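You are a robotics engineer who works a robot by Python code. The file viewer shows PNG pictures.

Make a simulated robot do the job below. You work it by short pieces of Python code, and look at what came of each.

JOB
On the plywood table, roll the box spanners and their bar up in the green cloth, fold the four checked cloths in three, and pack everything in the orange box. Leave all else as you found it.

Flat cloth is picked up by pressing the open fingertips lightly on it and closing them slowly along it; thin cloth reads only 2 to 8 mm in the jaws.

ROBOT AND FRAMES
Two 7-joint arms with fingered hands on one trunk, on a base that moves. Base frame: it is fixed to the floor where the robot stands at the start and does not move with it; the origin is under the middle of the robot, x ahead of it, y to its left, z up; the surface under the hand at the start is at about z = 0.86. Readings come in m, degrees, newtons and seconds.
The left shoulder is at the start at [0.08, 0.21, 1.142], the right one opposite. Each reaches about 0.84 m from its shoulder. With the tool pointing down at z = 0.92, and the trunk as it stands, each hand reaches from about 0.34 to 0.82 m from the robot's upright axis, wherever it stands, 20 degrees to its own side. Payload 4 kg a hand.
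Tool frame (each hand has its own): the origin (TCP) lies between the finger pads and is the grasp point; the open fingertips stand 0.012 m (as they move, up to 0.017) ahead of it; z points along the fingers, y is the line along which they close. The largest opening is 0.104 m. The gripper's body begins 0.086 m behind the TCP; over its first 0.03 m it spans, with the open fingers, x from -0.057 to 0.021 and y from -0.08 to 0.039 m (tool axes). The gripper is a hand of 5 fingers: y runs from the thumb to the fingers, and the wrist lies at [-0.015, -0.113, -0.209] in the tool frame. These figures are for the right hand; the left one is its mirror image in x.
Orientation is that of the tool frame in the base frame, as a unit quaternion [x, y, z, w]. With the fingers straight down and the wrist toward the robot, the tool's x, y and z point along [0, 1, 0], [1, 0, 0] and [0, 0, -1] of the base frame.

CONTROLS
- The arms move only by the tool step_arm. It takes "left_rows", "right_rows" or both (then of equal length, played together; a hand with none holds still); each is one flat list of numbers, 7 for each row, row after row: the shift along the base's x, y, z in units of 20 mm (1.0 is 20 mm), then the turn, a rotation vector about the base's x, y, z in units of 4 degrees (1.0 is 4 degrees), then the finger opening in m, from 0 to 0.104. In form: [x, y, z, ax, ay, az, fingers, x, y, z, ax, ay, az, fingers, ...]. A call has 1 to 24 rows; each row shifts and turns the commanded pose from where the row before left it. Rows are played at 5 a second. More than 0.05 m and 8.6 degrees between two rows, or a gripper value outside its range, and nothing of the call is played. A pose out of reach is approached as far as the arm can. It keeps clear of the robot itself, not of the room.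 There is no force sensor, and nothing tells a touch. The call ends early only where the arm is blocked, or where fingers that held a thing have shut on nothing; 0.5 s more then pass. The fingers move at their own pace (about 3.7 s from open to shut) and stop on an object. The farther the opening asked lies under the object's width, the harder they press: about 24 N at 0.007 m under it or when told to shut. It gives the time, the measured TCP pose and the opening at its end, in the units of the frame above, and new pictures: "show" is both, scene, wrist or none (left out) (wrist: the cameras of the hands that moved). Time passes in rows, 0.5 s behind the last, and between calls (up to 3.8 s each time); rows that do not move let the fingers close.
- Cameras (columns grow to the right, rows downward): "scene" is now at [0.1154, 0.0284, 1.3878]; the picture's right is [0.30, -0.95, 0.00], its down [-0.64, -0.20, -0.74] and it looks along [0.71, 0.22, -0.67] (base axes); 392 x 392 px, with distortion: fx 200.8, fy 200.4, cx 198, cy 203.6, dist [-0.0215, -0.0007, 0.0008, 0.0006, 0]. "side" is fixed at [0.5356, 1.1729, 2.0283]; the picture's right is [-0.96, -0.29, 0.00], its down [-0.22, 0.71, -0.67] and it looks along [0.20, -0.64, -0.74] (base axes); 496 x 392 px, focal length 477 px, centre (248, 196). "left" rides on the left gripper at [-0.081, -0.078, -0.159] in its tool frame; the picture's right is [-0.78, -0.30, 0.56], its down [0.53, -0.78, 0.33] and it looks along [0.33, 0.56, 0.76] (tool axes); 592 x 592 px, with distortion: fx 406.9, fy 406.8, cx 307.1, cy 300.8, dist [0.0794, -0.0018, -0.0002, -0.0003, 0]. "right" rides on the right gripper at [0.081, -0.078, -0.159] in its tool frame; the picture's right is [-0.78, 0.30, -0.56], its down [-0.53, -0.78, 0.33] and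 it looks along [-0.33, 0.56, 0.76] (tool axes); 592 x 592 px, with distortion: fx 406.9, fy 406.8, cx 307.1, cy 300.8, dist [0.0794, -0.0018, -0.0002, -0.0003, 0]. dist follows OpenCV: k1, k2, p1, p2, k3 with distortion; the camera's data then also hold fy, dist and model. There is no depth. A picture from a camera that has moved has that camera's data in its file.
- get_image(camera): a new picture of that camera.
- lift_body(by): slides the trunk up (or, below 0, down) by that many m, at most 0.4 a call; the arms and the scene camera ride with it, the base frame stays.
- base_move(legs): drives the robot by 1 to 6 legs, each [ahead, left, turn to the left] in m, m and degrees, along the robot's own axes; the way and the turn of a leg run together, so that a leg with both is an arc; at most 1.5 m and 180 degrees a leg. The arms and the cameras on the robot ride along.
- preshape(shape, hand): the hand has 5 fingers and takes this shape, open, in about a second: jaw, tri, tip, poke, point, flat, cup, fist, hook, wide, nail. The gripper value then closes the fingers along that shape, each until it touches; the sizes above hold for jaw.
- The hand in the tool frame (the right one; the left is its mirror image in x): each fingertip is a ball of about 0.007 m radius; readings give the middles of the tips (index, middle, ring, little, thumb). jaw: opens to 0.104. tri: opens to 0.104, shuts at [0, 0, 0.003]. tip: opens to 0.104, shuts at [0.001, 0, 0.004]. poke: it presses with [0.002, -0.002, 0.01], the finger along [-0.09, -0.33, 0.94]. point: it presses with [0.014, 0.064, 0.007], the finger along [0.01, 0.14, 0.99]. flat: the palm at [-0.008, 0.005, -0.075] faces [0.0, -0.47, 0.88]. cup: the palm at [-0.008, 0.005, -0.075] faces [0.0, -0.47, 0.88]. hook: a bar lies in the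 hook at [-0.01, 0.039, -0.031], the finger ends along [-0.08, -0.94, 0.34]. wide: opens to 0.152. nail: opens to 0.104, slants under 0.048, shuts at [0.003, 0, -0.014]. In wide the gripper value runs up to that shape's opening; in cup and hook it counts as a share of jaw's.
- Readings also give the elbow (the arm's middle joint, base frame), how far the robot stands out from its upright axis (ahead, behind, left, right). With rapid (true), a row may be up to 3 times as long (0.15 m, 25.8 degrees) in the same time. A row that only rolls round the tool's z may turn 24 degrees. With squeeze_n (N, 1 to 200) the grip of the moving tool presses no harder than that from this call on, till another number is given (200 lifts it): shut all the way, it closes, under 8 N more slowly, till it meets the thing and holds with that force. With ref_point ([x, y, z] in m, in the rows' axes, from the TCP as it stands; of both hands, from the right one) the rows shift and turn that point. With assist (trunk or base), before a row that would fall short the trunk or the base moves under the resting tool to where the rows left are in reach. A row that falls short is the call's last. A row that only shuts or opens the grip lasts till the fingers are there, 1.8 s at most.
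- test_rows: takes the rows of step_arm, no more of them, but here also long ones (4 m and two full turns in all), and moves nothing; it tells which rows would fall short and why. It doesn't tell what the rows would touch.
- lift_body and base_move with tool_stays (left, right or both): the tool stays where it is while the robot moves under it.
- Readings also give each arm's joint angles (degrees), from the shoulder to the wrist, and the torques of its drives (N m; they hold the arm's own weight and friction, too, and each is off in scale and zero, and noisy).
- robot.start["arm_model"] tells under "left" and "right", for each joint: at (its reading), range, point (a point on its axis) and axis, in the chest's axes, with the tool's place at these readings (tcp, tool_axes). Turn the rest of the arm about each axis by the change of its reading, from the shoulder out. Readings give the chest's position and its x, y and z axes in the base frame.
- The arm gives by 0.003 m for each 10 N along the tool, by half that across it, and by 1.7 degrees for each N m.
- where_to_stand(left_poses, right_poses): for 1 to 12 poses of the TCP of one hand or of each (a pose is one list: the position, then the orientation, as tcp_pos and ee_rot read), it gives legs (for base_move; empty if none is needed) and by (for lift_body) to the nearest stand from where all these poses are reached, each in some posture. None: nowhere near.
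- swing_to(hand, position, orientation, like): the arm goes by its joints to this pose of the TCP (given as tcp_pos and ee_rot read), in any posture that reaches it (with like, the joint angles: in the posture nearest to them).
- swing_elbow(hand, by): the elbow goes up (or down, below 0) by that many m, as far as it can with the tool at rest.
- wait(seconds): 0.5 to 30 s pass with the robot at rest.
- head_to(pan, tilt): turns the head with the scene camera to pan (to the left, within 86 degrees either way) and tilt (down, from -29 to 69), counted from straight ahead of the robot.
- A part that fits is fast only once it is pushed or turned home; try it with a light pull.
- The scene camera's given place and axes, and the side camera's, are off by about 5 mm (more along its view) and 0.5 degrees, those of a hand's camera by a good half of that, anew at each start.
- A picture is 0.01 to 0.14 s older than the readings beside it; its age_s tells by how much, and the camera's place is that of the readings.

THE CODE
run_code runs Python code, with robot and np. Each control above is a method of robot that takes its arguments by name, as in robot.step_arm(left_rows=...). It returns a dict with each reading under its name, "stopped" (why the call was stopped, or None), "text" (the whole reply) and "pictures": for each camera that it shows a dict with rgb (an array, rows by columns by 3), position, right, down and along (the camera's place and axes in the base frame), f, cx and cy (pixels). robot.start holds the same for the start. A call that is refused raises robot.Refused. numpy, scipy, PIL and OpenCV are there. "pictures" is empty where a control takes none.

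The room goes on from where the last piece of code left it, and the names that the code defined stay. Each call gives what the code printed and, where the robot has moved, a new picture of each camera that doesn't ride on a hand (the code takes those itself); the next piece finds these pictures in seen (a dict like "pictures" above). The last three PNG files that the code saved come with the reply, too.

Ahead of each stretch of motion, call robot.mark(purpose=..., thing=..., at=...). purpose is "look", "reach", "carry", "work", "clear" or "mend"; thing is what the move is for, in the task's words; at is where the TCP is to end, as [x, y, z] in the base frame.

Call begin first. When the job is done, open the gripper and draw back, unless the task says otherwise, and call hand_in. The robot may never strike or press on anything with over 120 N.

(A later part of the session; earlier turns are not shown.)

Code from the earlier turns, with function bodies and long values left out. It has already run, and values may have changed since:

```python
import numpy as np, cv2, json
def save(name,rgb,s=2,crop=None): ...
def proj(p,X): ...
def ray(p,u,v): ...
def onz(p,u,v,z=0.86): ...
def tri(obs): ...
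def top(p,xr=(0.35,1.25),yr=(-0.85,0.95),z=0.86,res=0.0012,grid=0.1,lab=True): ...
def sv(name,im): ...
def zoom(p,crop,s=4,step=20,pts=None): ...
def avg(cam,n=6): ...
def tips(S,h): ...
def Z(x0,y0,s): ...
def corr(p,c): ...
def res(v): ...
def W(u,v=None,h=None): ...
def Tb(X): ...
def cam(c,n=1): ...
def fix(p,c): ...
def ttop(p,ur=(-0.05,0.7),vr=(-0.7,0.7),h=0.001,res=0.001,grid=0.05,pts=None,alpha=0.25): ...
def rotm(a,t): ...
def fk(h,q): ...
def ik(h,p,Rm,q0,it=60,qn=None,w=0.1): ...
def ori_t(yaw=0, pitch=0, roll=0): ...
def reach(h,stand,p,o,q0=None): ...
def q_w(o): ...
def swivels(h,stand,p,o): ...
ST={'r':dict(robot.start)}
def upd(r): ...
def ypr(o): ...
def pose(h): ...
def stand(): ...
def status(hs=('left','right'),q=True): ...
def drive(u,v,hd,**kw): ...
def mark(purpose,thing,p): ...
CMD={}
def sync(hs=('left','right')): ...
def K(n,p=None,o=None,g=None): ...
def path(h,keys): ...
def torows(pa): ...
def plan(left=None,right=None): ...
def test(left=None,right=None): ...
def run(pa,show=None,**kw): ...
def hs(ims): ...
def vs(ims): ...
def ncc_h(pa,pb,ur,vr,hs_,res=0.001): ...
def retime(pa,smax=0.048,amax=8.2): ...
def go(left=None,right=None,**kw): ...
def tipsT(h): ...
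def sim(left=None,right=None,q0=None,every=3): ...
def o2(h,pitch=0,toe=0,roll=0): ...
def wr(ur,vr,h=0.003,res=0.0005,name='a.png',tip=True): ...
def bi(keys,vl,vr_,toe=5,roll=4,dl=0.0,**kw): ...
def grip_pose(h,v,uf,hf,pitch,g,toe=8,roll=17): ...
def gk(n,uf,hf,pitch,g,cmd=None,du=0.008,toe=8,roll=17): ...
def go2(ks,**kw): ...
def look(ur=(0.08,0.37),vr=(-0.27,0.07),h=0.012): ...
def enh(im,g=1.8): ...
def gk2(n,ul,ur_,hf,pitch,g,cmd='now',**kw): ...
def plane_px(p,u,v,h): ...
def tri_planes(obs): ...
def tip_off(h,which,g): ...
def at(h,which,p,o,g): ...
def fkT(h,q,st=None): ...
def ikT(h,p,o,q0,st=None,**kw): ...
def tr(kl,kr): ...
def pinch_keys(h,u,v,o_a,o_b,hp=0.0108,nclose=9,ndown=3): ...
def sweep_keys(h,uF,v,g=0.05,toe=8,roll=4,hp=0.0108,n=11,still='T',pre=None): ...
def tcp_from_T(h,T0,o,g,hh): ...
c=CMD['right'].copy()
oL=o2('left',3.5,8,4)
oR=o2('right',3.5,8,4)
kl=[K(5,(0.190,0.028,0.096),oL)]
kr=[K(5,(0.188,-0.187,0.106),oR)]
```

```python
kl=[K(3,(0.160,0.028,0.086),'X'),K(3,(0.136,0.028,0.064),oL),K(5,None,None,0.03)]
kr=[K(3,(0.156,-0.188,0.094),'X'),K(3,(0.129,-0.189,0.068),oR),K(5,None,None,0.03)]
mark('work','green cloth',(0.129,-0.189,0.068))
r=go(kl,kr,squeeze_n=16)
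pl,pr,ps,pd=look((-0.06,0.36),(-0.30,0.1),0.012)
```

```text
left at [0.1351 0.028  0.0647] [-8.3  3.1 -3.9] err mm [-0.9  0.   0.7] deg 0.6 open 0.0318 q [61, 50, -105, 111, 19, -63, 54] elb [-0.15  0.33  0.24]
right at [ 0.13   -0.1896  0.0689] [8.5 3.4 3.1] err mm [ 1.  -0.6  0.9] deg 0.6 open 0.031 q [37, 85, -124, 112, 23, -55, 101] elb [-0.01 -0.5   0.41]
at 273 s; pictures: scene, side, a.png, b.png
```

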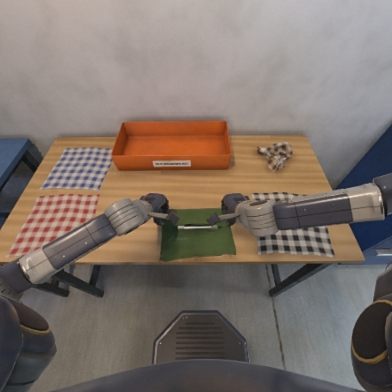

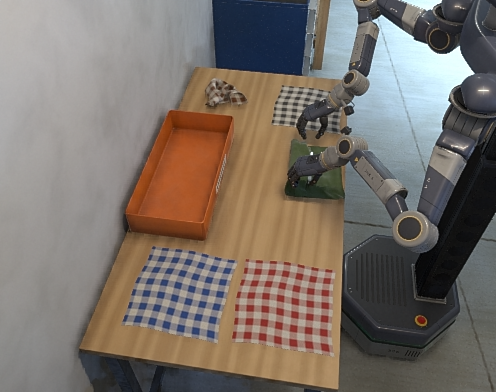

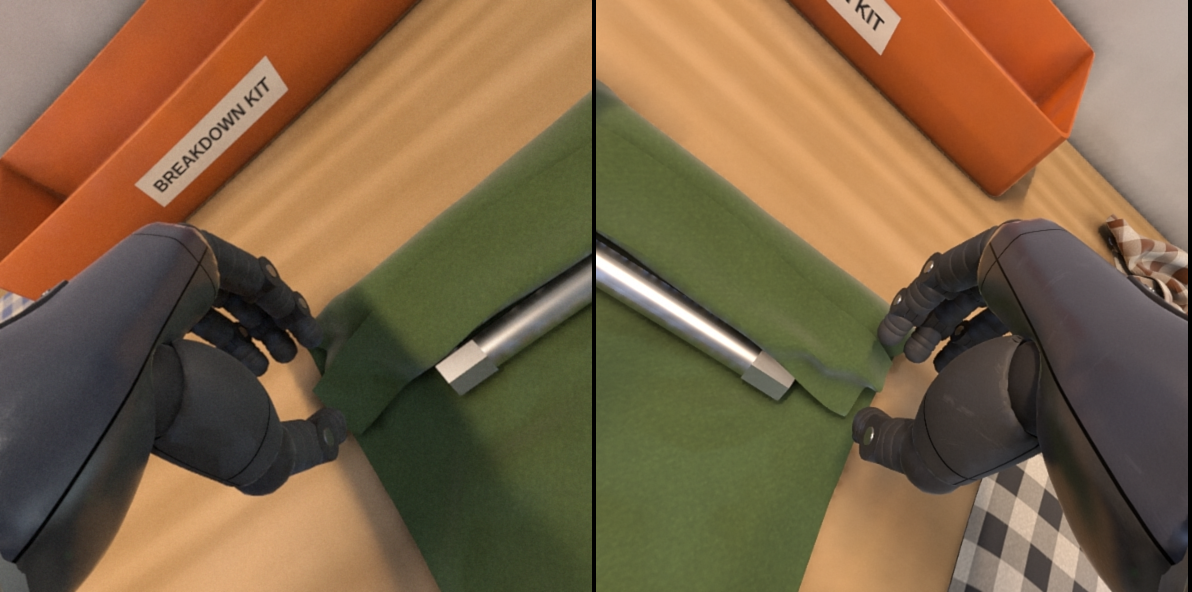

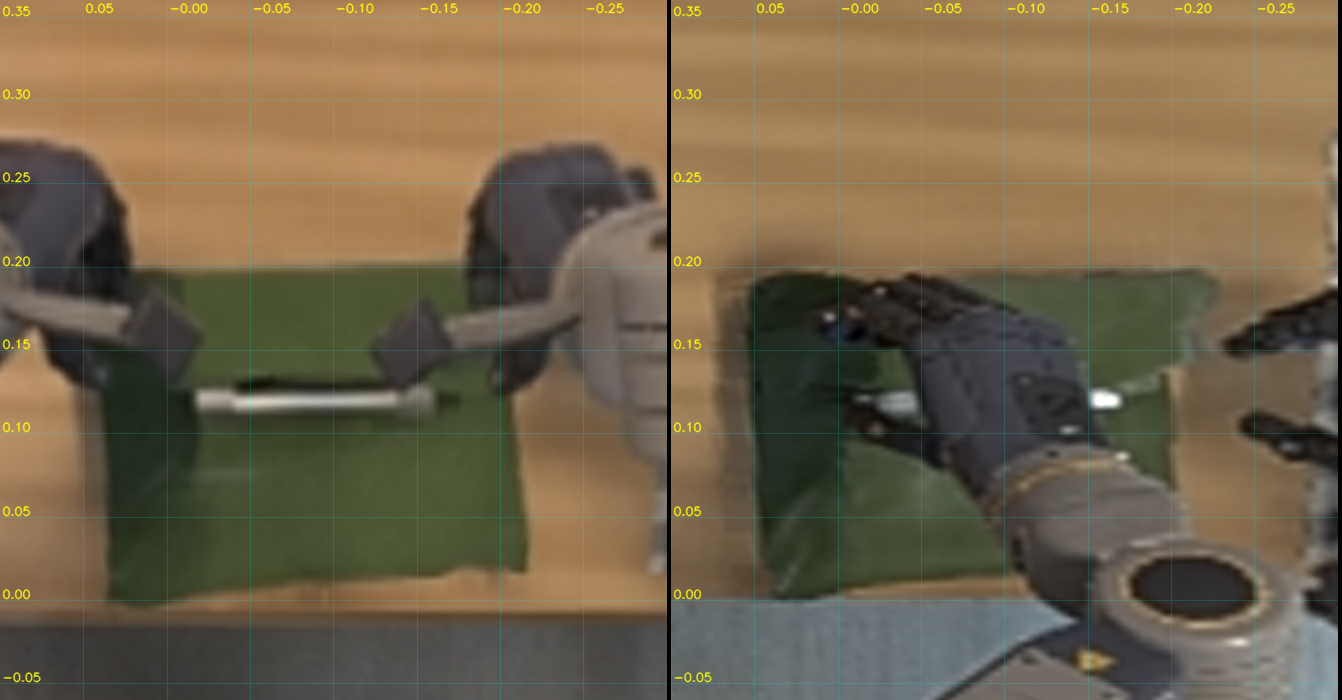

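```python
pl,pr=cam('left',3),cam('right',3)
def ce(im,lo=20,hi=150): return np.clip((im.astype(float)-lo)/(hi-lo),0,1).__pow__(0.8).__mul__(255).astype(np.uint8)
a=dict(pl); a['rgb']=ce(pl['rgb'],10,130); b=dict(pr); b['rgb']=ce(pr['rgb'],10,130)
sv('a.png',zoom(a,(290,80,592,450),3,20)); sv('b.png',zoom(b,(0,70,330,430),3,20))
sv('c.png',vs([ttop(a,(0.08,0.22),(-0.23,0.07),0.035,0.0003,0.025,alpha=0.15),ttop(b,(0.08,0.22),(-0.23,0.07),0.035,0.0003,0.025,alpha=0.15)]))
```

```text
at 273 s; pictures: a.png, b.png, c.png
```

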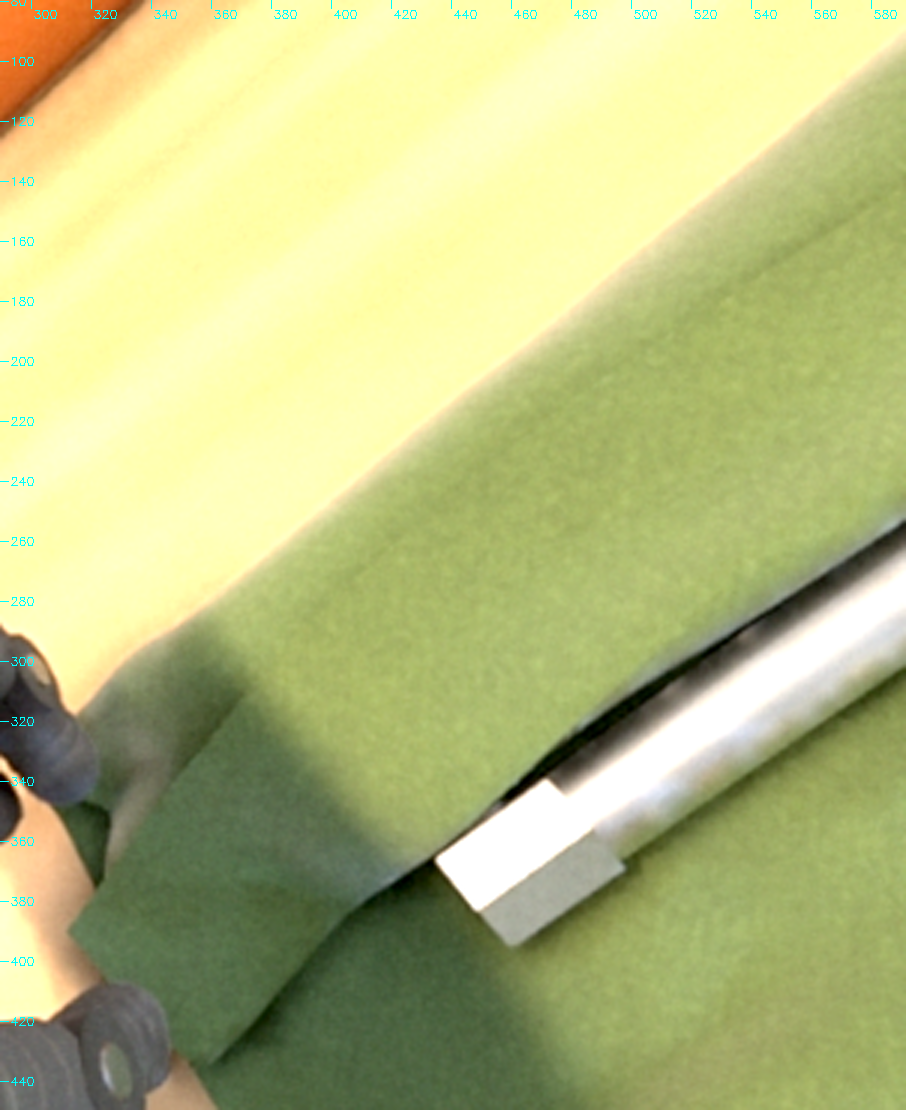

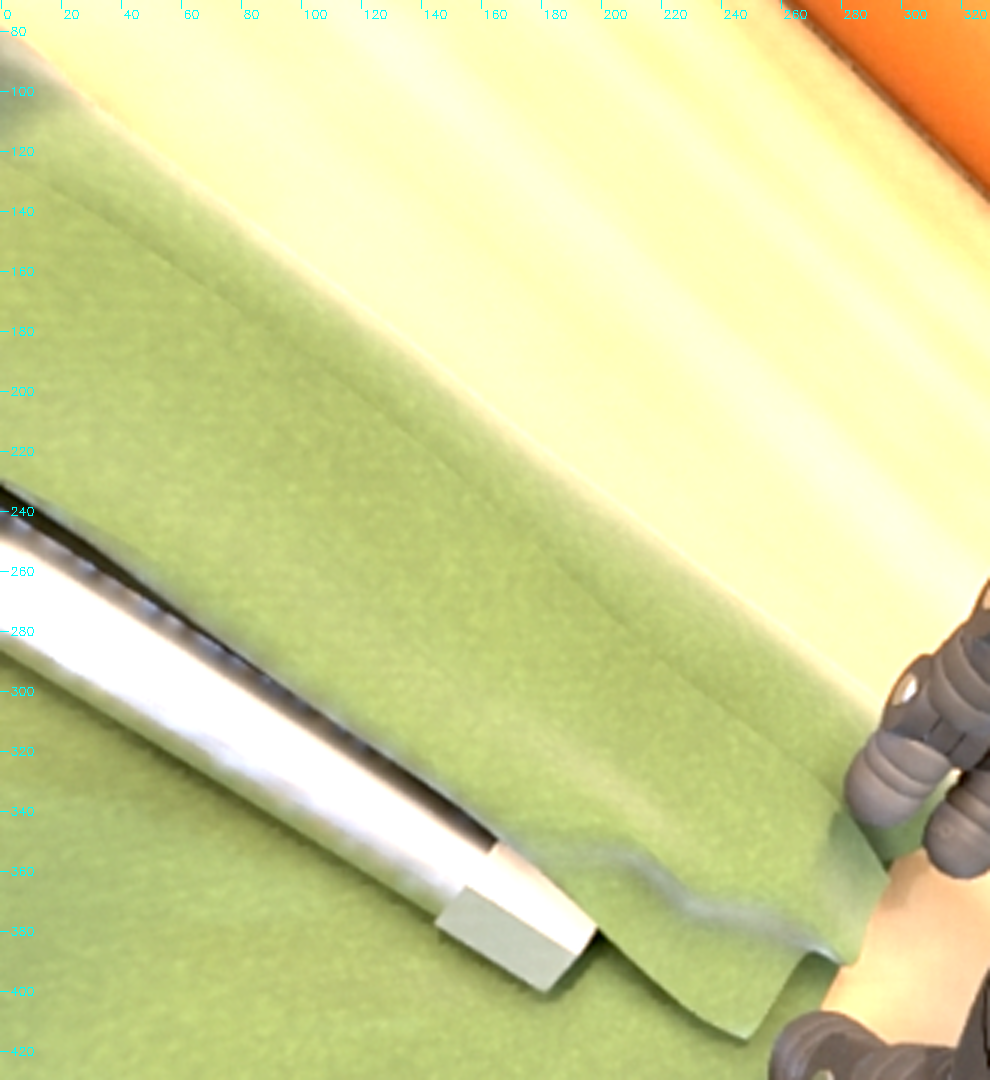

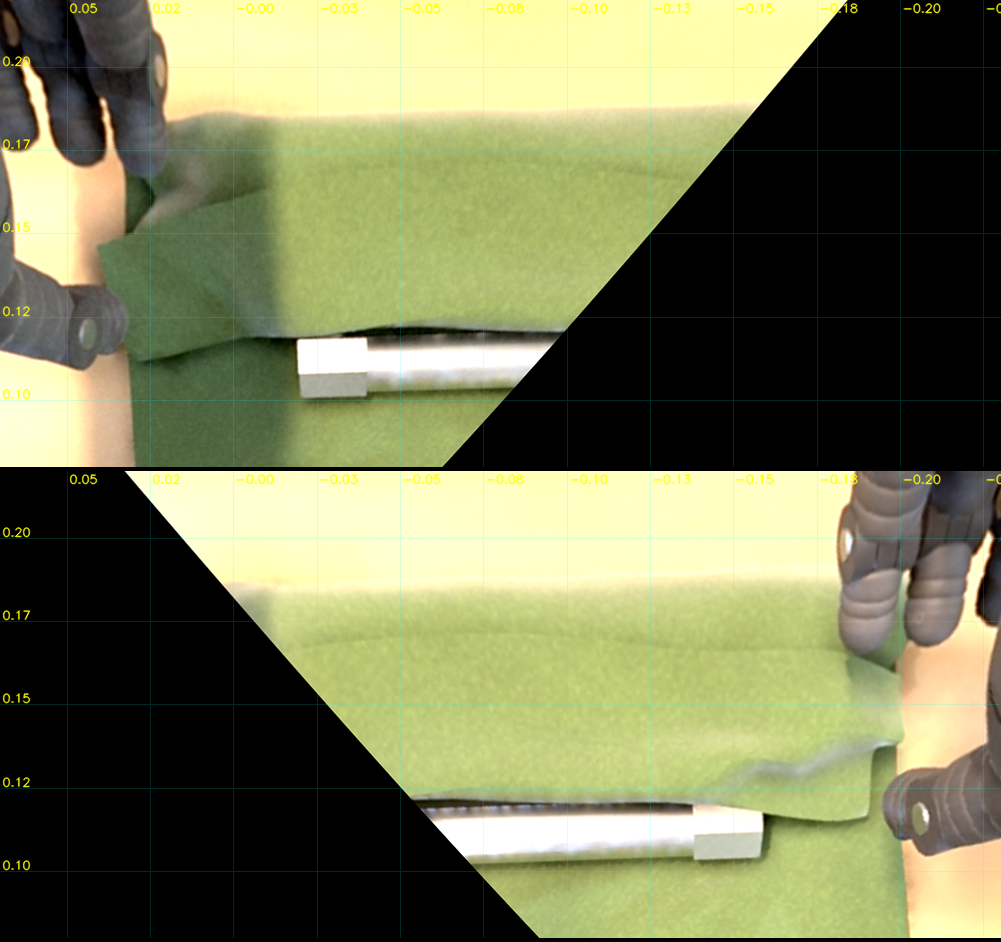

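```python
pl0,pr0=pl,pr
oL=o2('left',-30,8,4); oR=o2('right',-30,8,4)
kl=[K(6,at('left','F',(0.176,0.024,0.056),oL,0.03),oL)]
kr=[K(6,at('right','F',(0.185,-0.187,0.060),oR,0.03),oR)]
n,t=tr(kl,kr); print(n,t); sim(kl,kr,every=10)
if t.startswith('every'):
    mark('reach','green cloth',kr[0][1])
    r=go(kl,kr)
    pl,pr=cam('left',3),cam('right',3)
    a=dict(pl); a['rgb']=ce(pl['rgb'],10,130); b=dict(pr); b['rgb']=ce(pr['rgb'],10,130)
    sv('a.png',zoom(a,(250,230,520,520),4,20)); sv('b.png',zoom(b,(80,230,350,520),4,20))
```

```text
6 every row is in reach
left 0 [0.14 0.03 0.06] [  61   50 -105  110   19  -63   54] e 0.000 elb [-0.15  0.32  0.24] wr [0.02 0.07 0.26]
left 6 [0.16 0.03 0.07] [ 37  64 -84  80  65 -80  37] e 0.000 elb [-0.04  0.29  0.29] wr [0.17 0.07 0.3 ]
right 0 [ 0.13 -0.19  0.07] [  36   84 -124  111   23  -55  101] e 0.000 elb [-0.01 -0.5   0.41] wr [ 0.01 -0.23  0.27]
right 6 [ 0.17 -0.19  0.07] [  24   93 -119   77  101  -52   45] e 0.000 elb [ 0.02 -0.45  0.45] wr [ 0.18 -0.24  0.31]
left at [0.1584 0.0273 0.0704] [ -9.4 -30.1  -9.1] err mm [-0.7 -0.1  0.2] deg 0.6 open 0.0318 q [37, 63, -83, 81, 64, -82, 38] elb [-0.04  0.29  0.29]
right at [ 0.1688 -0.1907  0.0749] [  9.7 -29.7   8.5] err mm [ 0.7 -0.3  0.7] deg 0.6 open 0.031 q [26, 93, -118, 78, 100, -53, 45] elb [ 0.02 -0.45  0.45]
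at 275 s; pictures: scene, side, a.png, b.png
```

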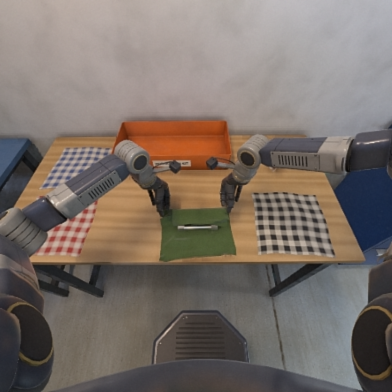

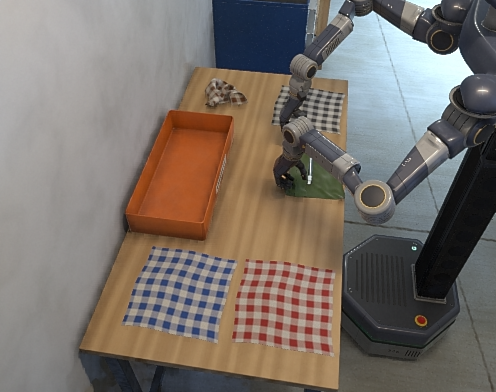

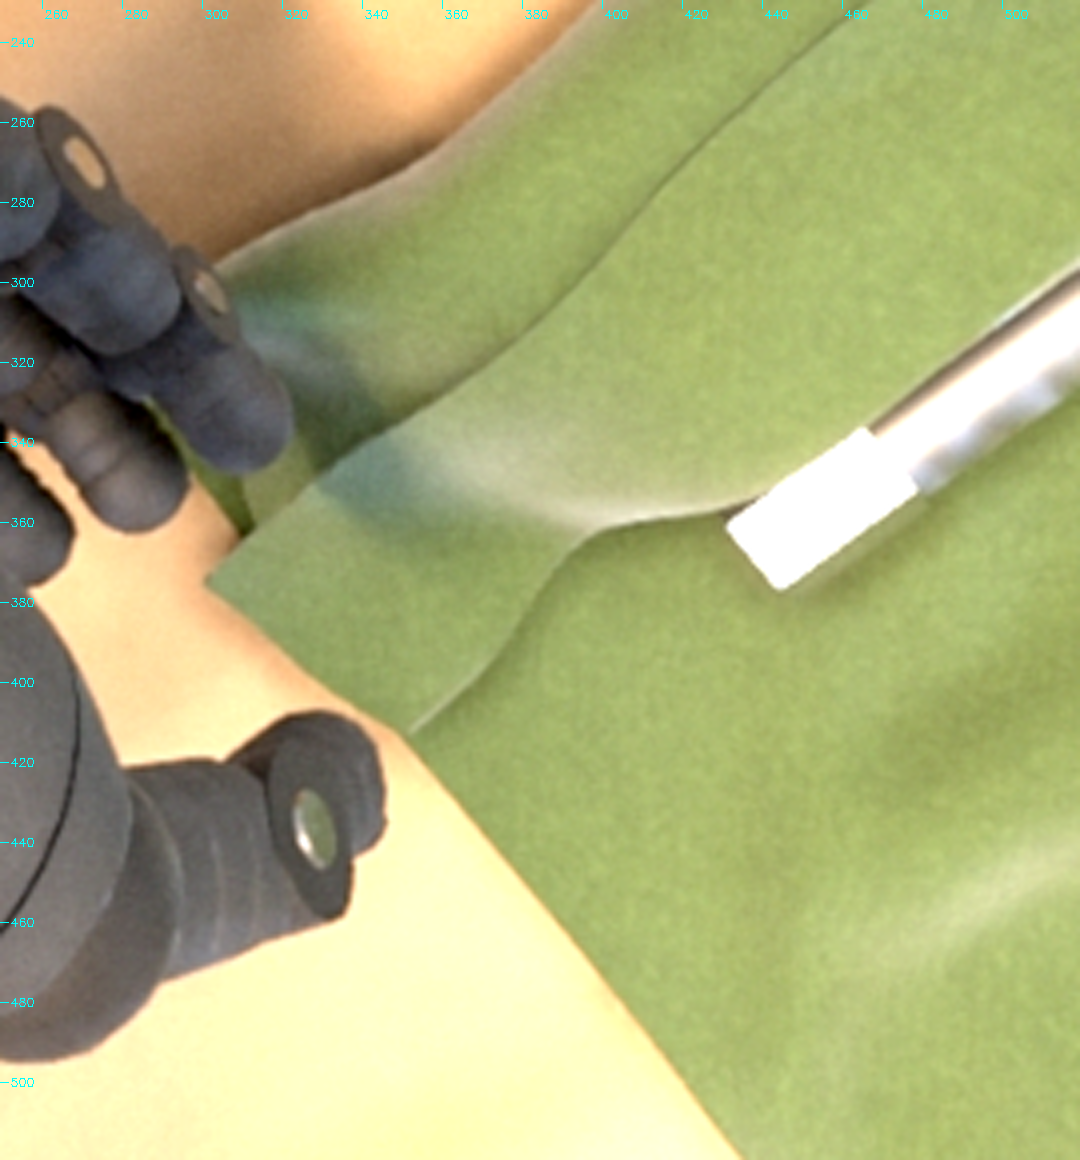

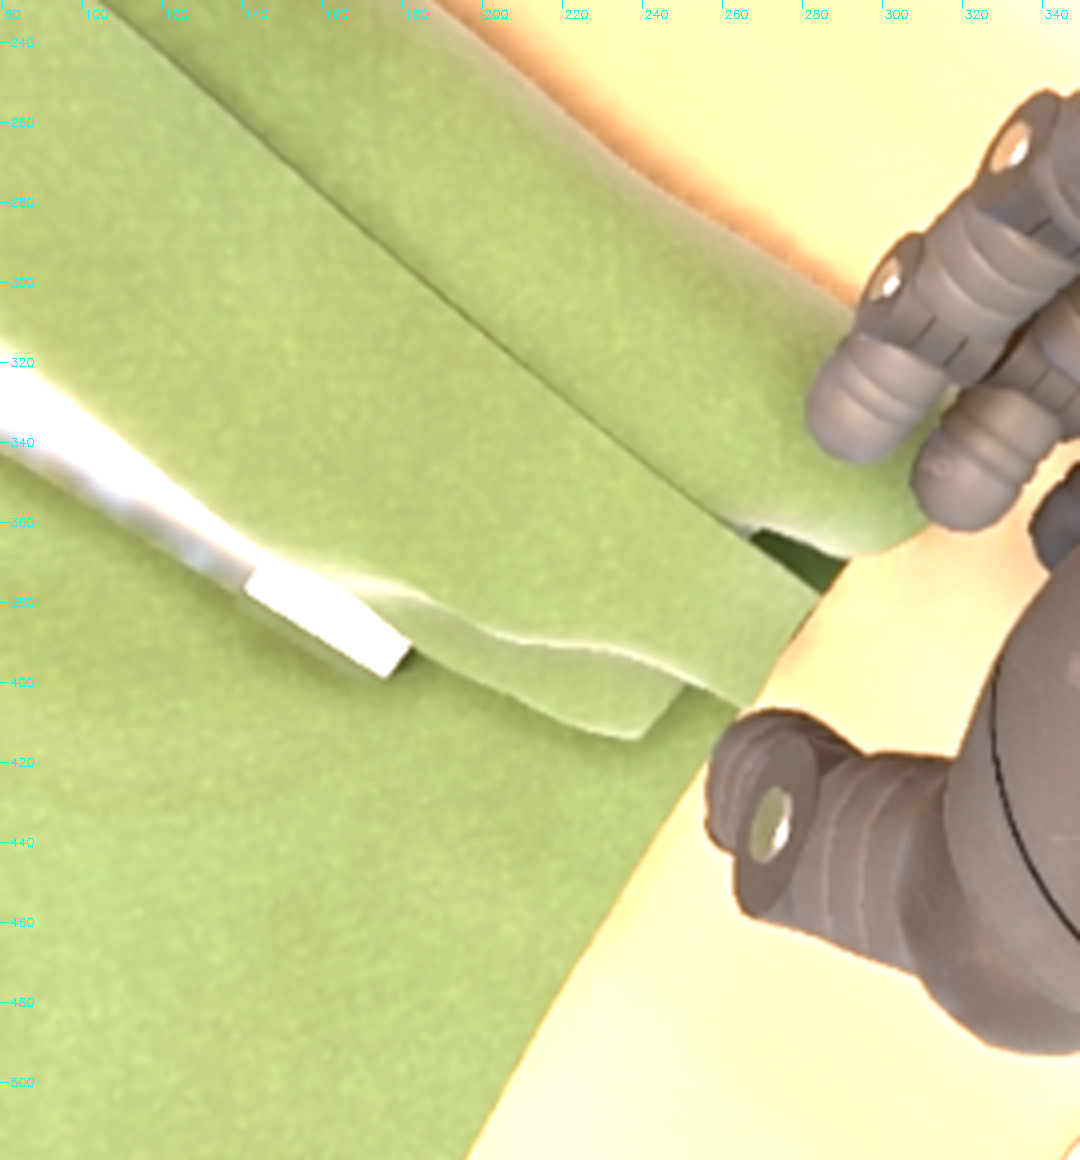

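```python
def T3(obs): 
    X,e=tri(obs); return Tb(X).round(4),np.round(e,4)
print('L tip',T3([(pl0,312.5,390),(pl,300.5,374.5)]))
print('L fold corner',T3([(pl0,360,434),(pl,352,412.5)]))
print('L main edge kink',T3([(pl0,325,352),(pl,310,349)]))
print('R tip',T3([(pr0,295.5,362),(pr,284.5,378)]))
print('R hem corner2',T3([(pr0,283,390),(pr,265,406)]))
print('R fold corner',T3([(pr0,249,415),(pr,238,414)]))
# hem edge by plane sweep: overlay both views
for nm,(a_,b_),vr_ in(('a.png',(pl0,pl),(-0.06,0.06)),('b.png',(pr0,pr),(-0.23,-0.11))):
    rows=[]
    for hh in(0.025,0.033,0.041):
        A=dict(a_);A['rgb']=ce(a_['rgb'],10,130);B=dict(b_);B['rgb']=ce(b_['rgb'],10,130)
        rows.append(hs([ttop(A,(0.11,0.21),vr_,hh,0.0003,0.01,alpha=0.12),ttop(B,(0.11,0.21),vr_,hh,0.0003,0.01,alpha=0.12)]))
    sv(nm,vs(rows))
print(tipsT('left').round(4),tipsT('right').round(4))
```

```text
L tip (array([0.161 , 0.0508, 0.0083]), array([0., 0.]))
L fold corner (array([0.1236, 0.0391, 0.0041]), array([0.0009, 0.0009]))
L main edge kink (array([0.1699, 0.0306, 0.0206]), array([0.002, 0.002]))
R tip (array([ 0.1631, -0.2012,  0.0282]), array([0.0001, 0.0001]))
R hem corner2 (array([ 0.1439, -0.2024,  0.0273]), array([0.0002, 0.0002]))
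R fold corner (array([ 0.1282, -0.1971,  0.0094]), array([0.0003, 0.0003]))
[[0.1748 0.0182 0.0569]
 [0.1759 0.0341 0.0553]
 [0.1799 0.0504 0.0557]
 [0.1889 0.0671 0.0628]
 [0.1372 0.0295 0.0793]] [[ 0.1849 -0.1812  0.0614]
 [ 0.1865 -0.1983  0.0595]
 [ 0.192  -0.2152  0.0596]
 [ 0.2002 -0.2295  0.0668]
 [ 0.1479 -0.1941  0.0841]]
at 275 s; pictures: a.png, b.png
```

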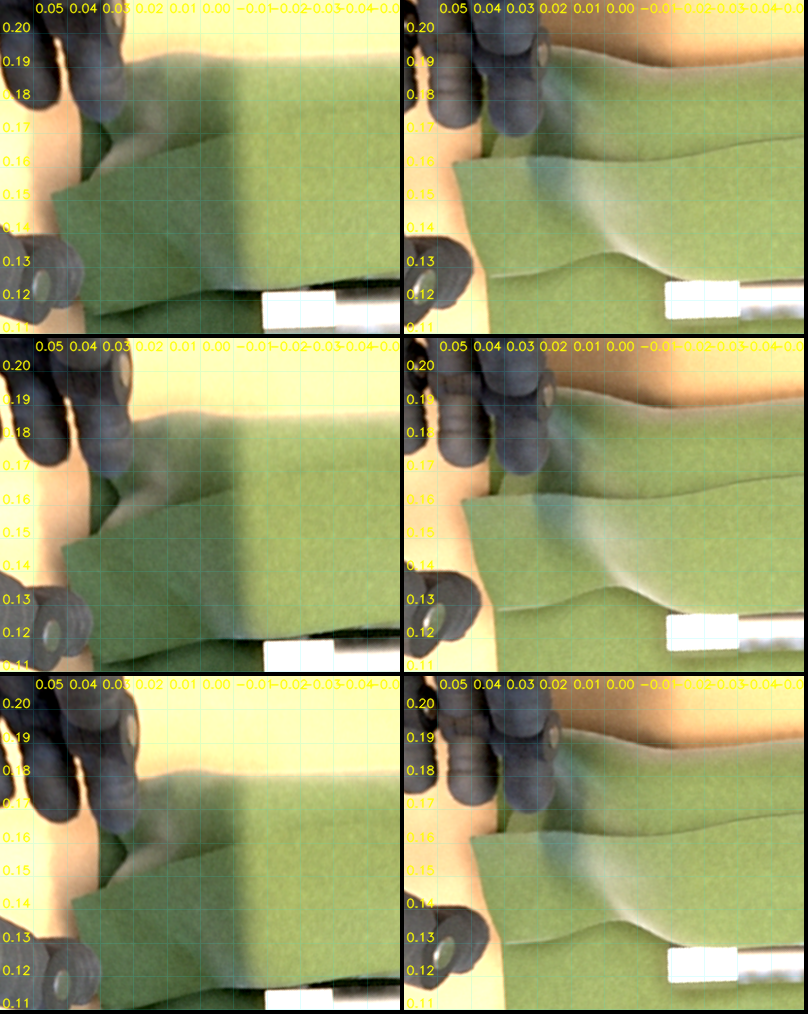

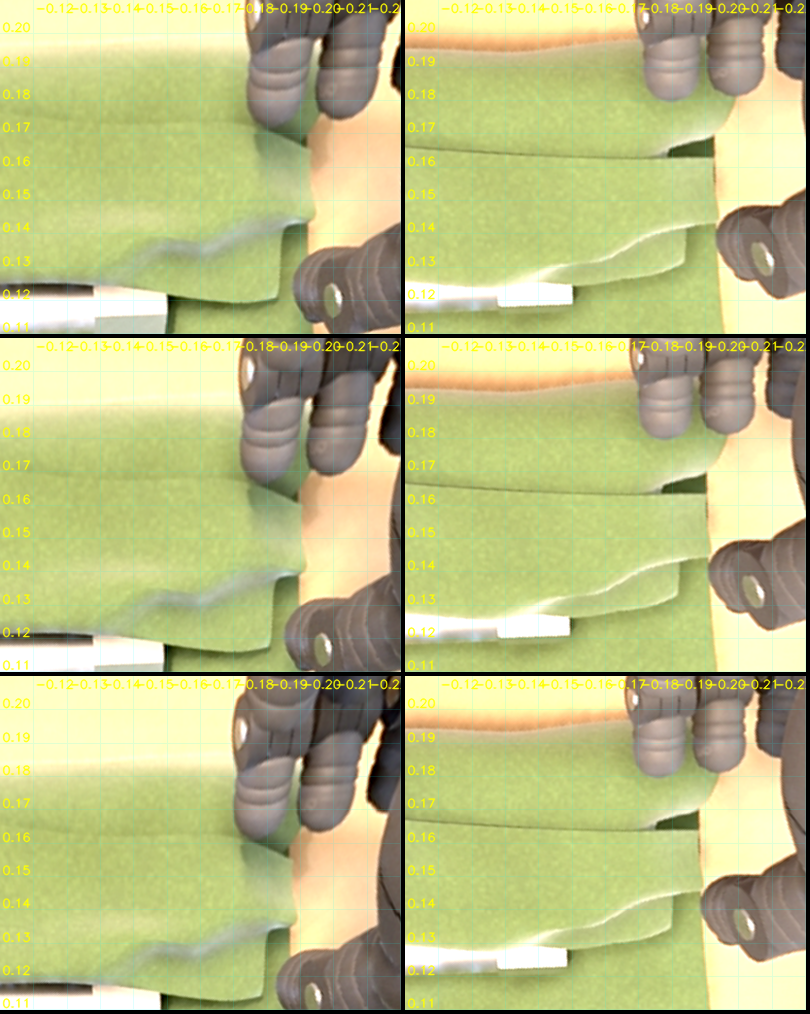

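```python
g=0.03
kl=[K(5,at('left','index',(0.177,0.015,0.0145),oL,g),oL),K(4,at('left','index',(0.161,0.015,0.0145),oL,g))]
kr=[K(5,at('right','index',(0.176,-0.190,0.019),oR,g),oR),K(4,at('right','index',(0.160,-0.190,0.019),oR,g))]
mark('reach','green cloth',kr[1][1])
r=go(kl,kr)
def wz(n=2,lo=10,hi=140,cl=(230,230,480,480),crr=(120,230,370,480),s=3):
    pl,pr=cam('left',n),cam('right',n)
    a=dict(pl); a['rgb']=ce(pl['rgb'],lo,hi); b=dict(pr); b['rgb']=ce(pr['rgb'],lo,hi)
    sv('a.png',hs([zoom(a,cl,s,20),zoom(b,crr,s,20)])); sv('b.png',hs([pl['rgb'],pr['rgb']]))
    return pl,pr
pl,pr=wz()
print(tipsT('left').round(4),tipsT('right').round(4))
```

```text
left at [0.144  0.023  0.0287] [ -9.4 -29.9  -9.1] err mm [-0.7 -1.3  0.6] deg 0.5 open 0.0318 q [38, 58, -87, 81, 60, -77, 38] elb [-0.06  0.29  0.27]
right at [ 0.1447 -0.2002  0.0329] [  9.7 -29.7   8.4] err mm [ 1.  -0.9  0.3] deg 0.6 open 0.031 q [27, 89, -123, 81, 94, -47, 49] elb [ 0.02 -0.46  0.43]
[[0.1604 0.0139 0.0152]
 [0.1615 0.0298 0.0136]
 [0.1655 0.0461 0.014 ]
 [0.1745 0.0628 0.0212]
 [0.1227 0.0252 0.0376]] [[ 0.1608 -0.1907  0.0194]
 [ 0.1624 -0.2078  0.0176]
 [ 0.1679 -0.2247  0.0176]
 [ 0.1761 -0.239   0.0249]
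 [ 0.1238 -0.2036  0.0421]]
at 277 s; pictures: scene, side, a.png, b.png
```

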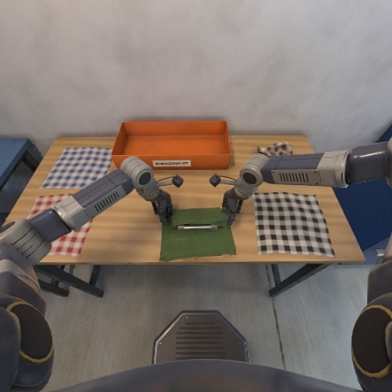

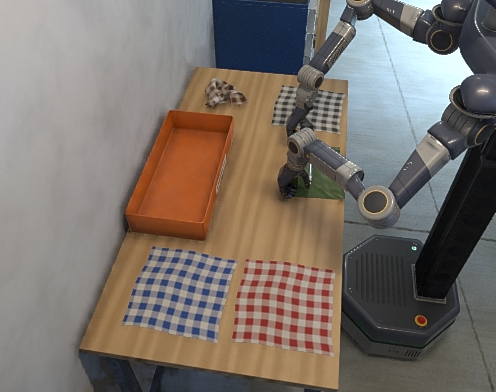

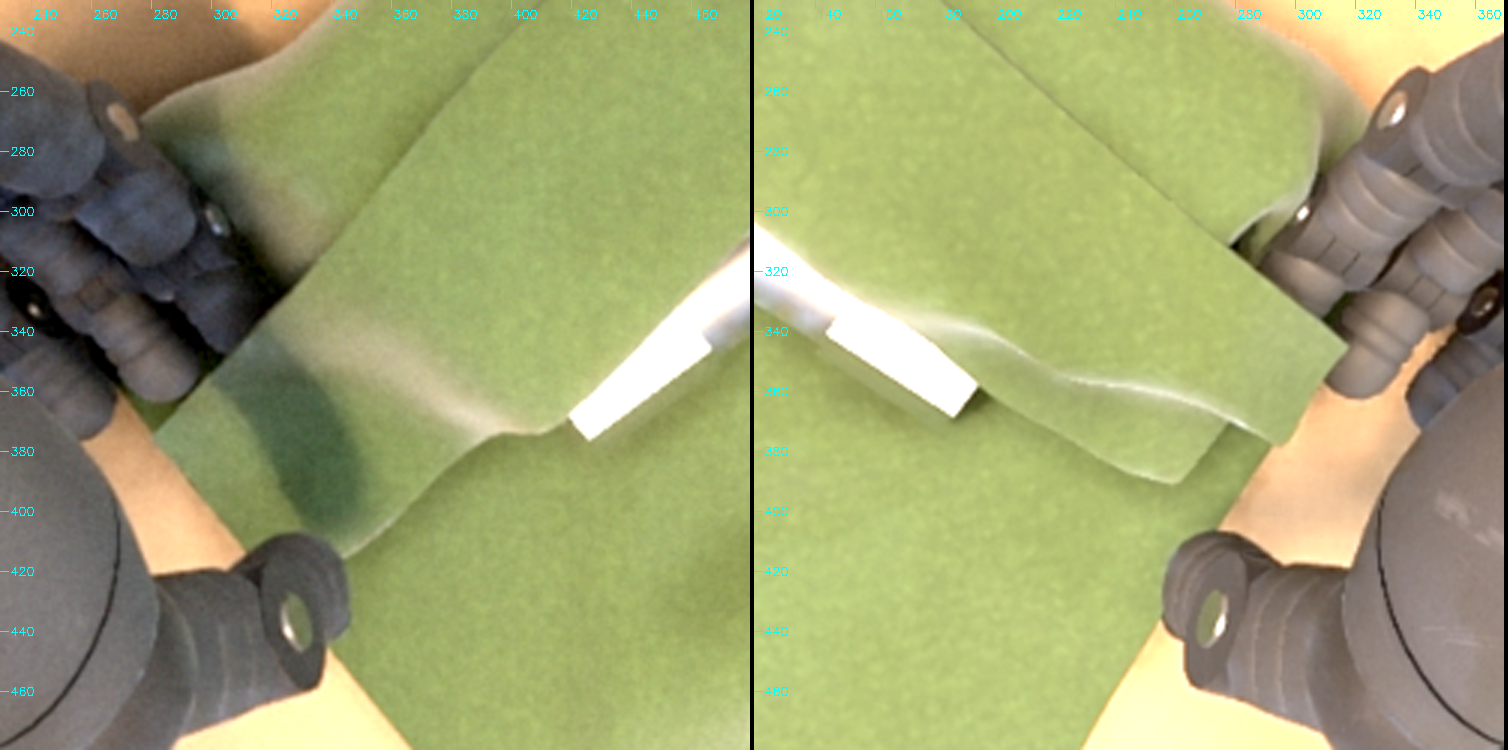

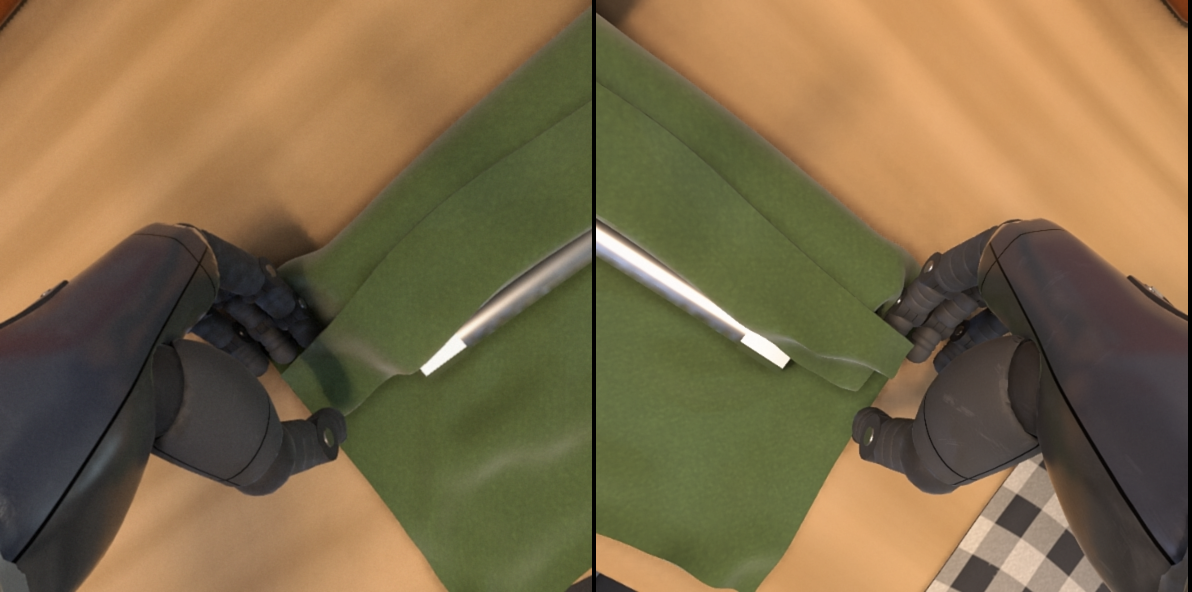

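```python
kl=[K(3,at('left','index',(0.152,0.014,0.024),oL,g),oL),K(1,None,None,0.026),K(6,at('left','index',(0.151,0.014,0.029),oL,0.002),None,(0.0,)),K(2)]
kr=[K(3,at('right','index',(0.154,-0.189,0.029),oR,g),oR),K(1,None,None,0.026),K(6,at('right','index',(0.153,-0.189,0.035),oR,0.002),None,(0.0,)),K(2)]
mark('reach','green cloth',kr[2][1])
r=go(kl,kr,squeeze_n=10)
pl,pr=wz()
print(tipsT('left').round(4),tipsT('right').round(4))
```

```text
left at [0.1454 0.0207 0.0361] [ -9.4 -29.9  -9.1] err mm [-1.2 -0.7  0.5] deg 0.5 open 0.0 q [38, 59, -87, 81, 61, -78, 39] elb [-0.05  0.29  0.27]
right at [ 0.1492 -0.1975  0.0419] [  9.7 -29.7   8.4] err mm [ 0.5 -1.2  0.3] deg 0.6 open 0.0 q [27, 90, -122, 81, 95, -48, 48] elb [ 0.02 -0.46  0.44]
[[0.1462 0.0139 0.031 ]
 [0.1442 0.0314 0.0298]
 [0.1484 0.0479 0.0319]
 [0.157  0.0635 0.0391]
 [0.1358 0.0217 0.0355]] [[ 0.1488 -0.1894  0.0374]
 [ 0.1481 -0.2085  0.0385]
 [ 0.1519 -0.2248  0.0382]
 [ 0.1596 -0.2409  0.0464]
 [ 0.1385 -0.1997  0.0441]]
at 282 s; pictures: scene, side, a.png, b.png
```

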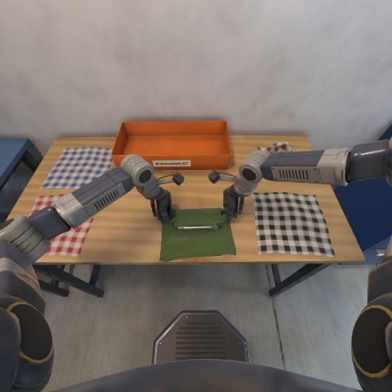

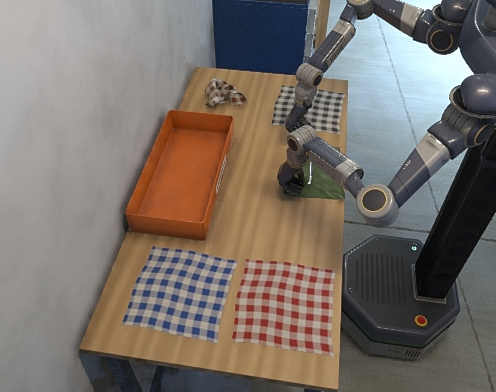

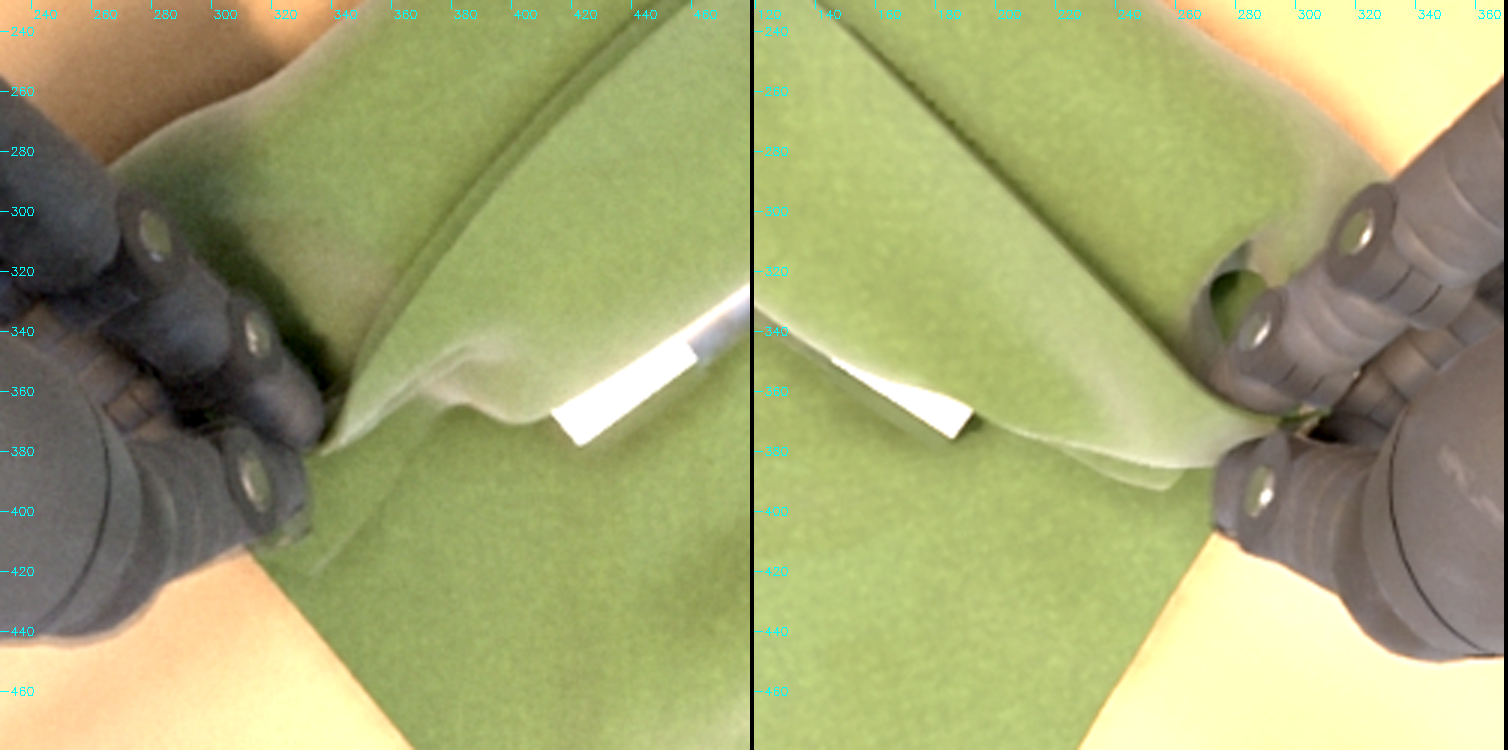

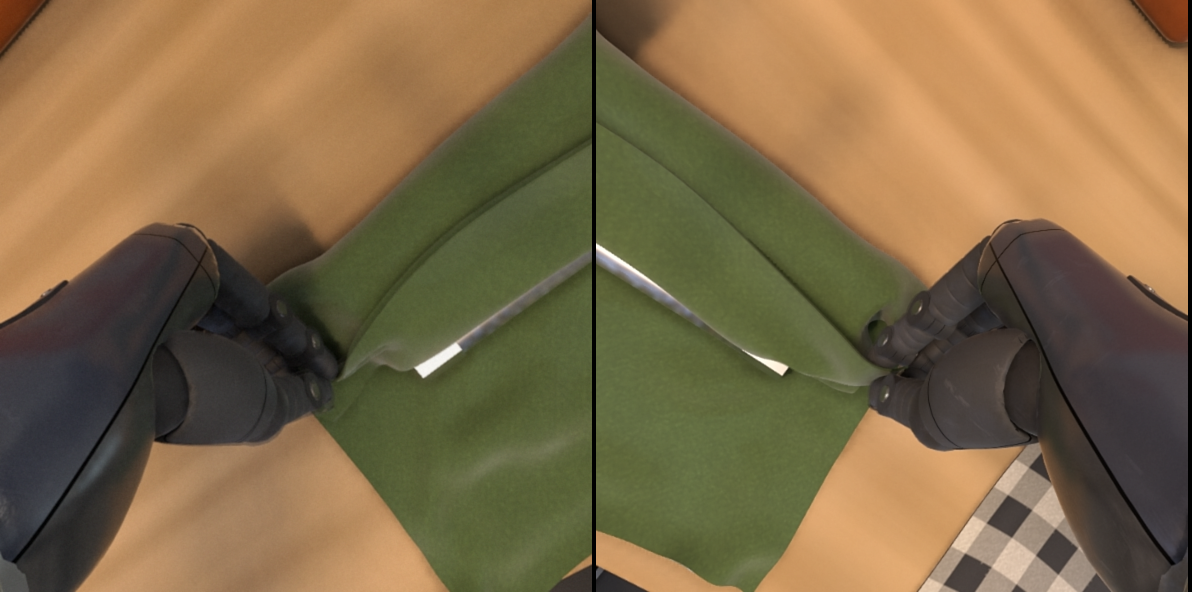

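```python
oL=o2('left',0,8,4); oR=o2('right',0,8,4)
kl=[K(3,(0.132,0.022,0.062),'X'),K(3,(0.103,0.023,0.060),'X'),K(4,(0.084,0.023,0.030),oL)]
kr=[K(3,(0.134,-0.197,0.067),'X'),K(3,(0.103,-0.197,0.063),'X'),K(4,(0.084,-0.197,0.030),oR)]
n,t=tr(kl,kr); print(n,t)
mark('work','green cloth',(0.084,-0.197,0.03))
r=go(kl,kr,squeeze_n=12)
pl,pr,ps,pd=look((-0.06,0.26),(-0.30,0.1),0.012)
```

```text
10 every row is in reach
left at [0.0829 0.021  0.0307] [-8.1 -0.2 -4.5] err mm [-1.1 -2.   0.7] deg 0.5 open 0.0 q [67, 48, -116, 115, 14, -64, 59] elb [-0.17  0.33  0.23]
right at [ 0.0848 -0.198   0.0309] [ 8.3 -0.1  3.9] err mm [ 0.8 -1.   0.9] deg 0.3 open 0.0 q [38, 81, -131, 114, 17, -56, 106] elb [-0.02 -0.5   0.39]
at 286 s; pictures: scene, side, a.png, b.png
```

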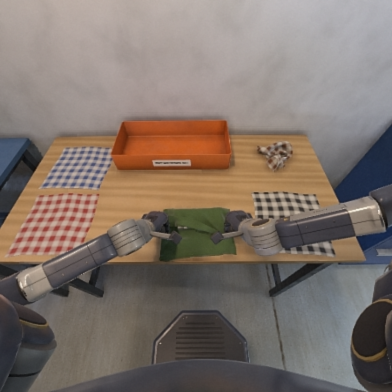

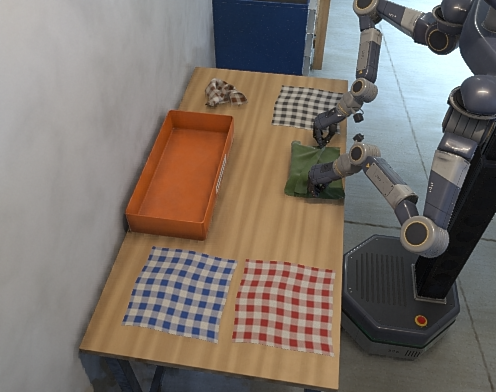

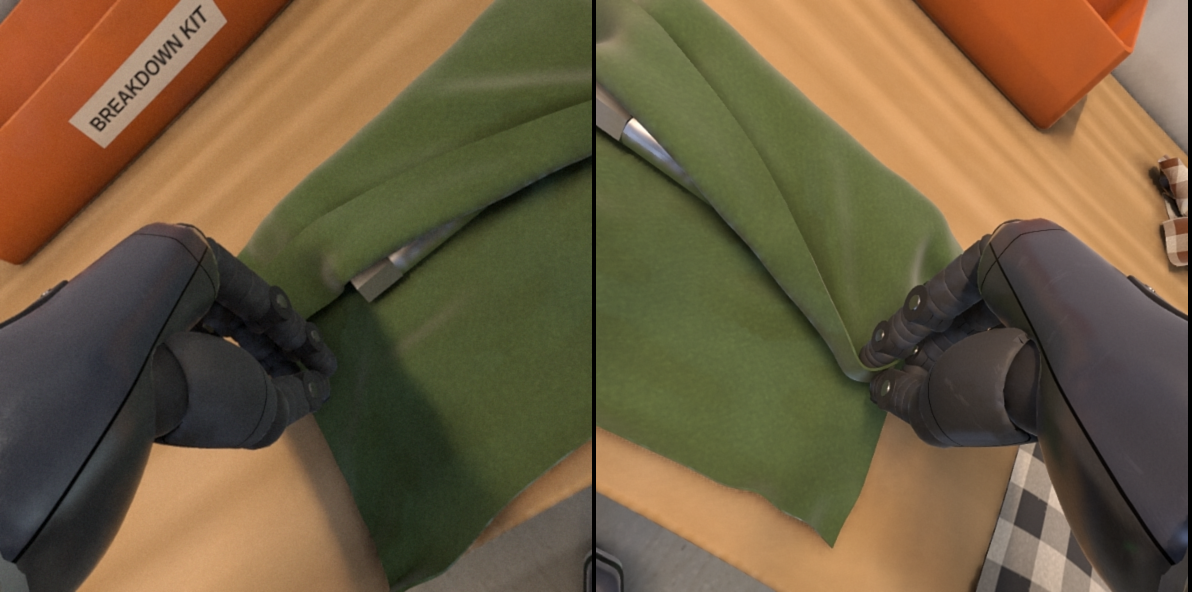

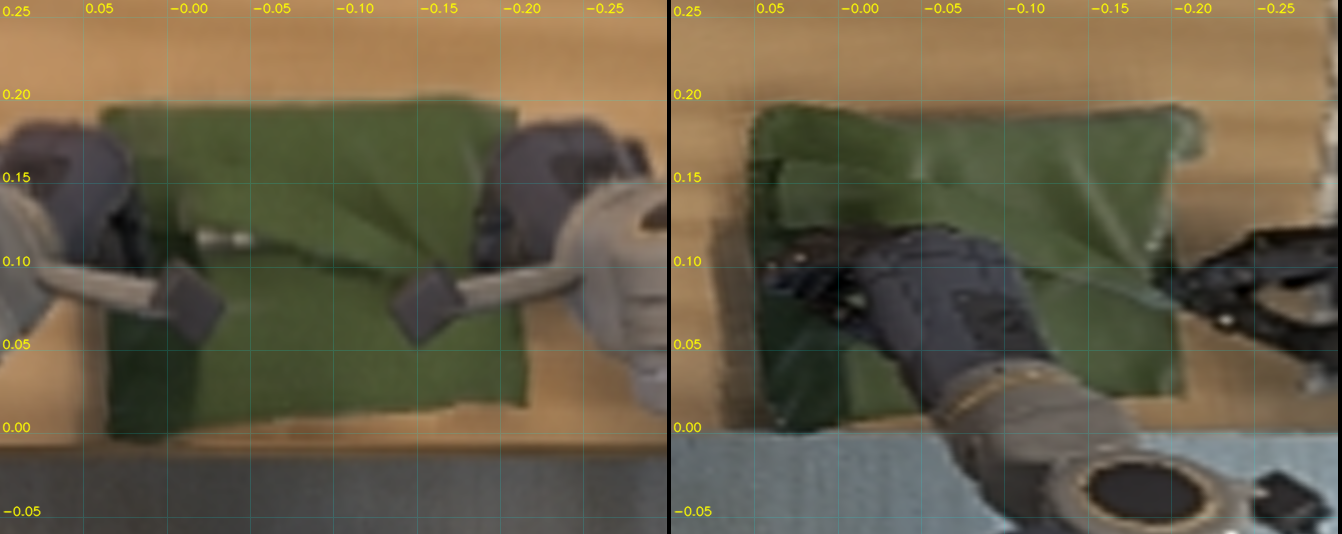

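```python
oL=o2('left',-30,8,4)
kl=[K(3,(0.10,0.024,0.06),'X',0.03),K(6,at('left','F',(0.178,0.018,0.058),oL,0.03),oL)]
kr=[K(3),K(6,(0.098,-0.203,0.072),o2('right',-5,8,4))]
mark('mend','green cloth',kl[1][1])
r=go(kl,kr,squeeze_n=12)
pl,pr=wz(cl=(230,130,560,460),crr=(0,60,330,400),s=2)
```

```text
left at [0.1596 0.0195 0.073 ] [ -9.4 -29.8  -9.3] err mm [-1.4 -1.8  0.8] deg 0.7 open 0.03 q [35, 63, -82, 81, 64, -82, 38] elb [-0.04  0.28  0.29]
right at [ 0.0985 -0.2039  0.0728] [ 8.3 -4.8  4.4] err mm [ 0.5 -0.9  0.8] deg 0.5 open 0.0 q [38, 93, -126, 115, 35, -50, 99] elb [-0.02 -0.5   0.45]
at 289 s; pictures: scene, side, a.png, b.png
```

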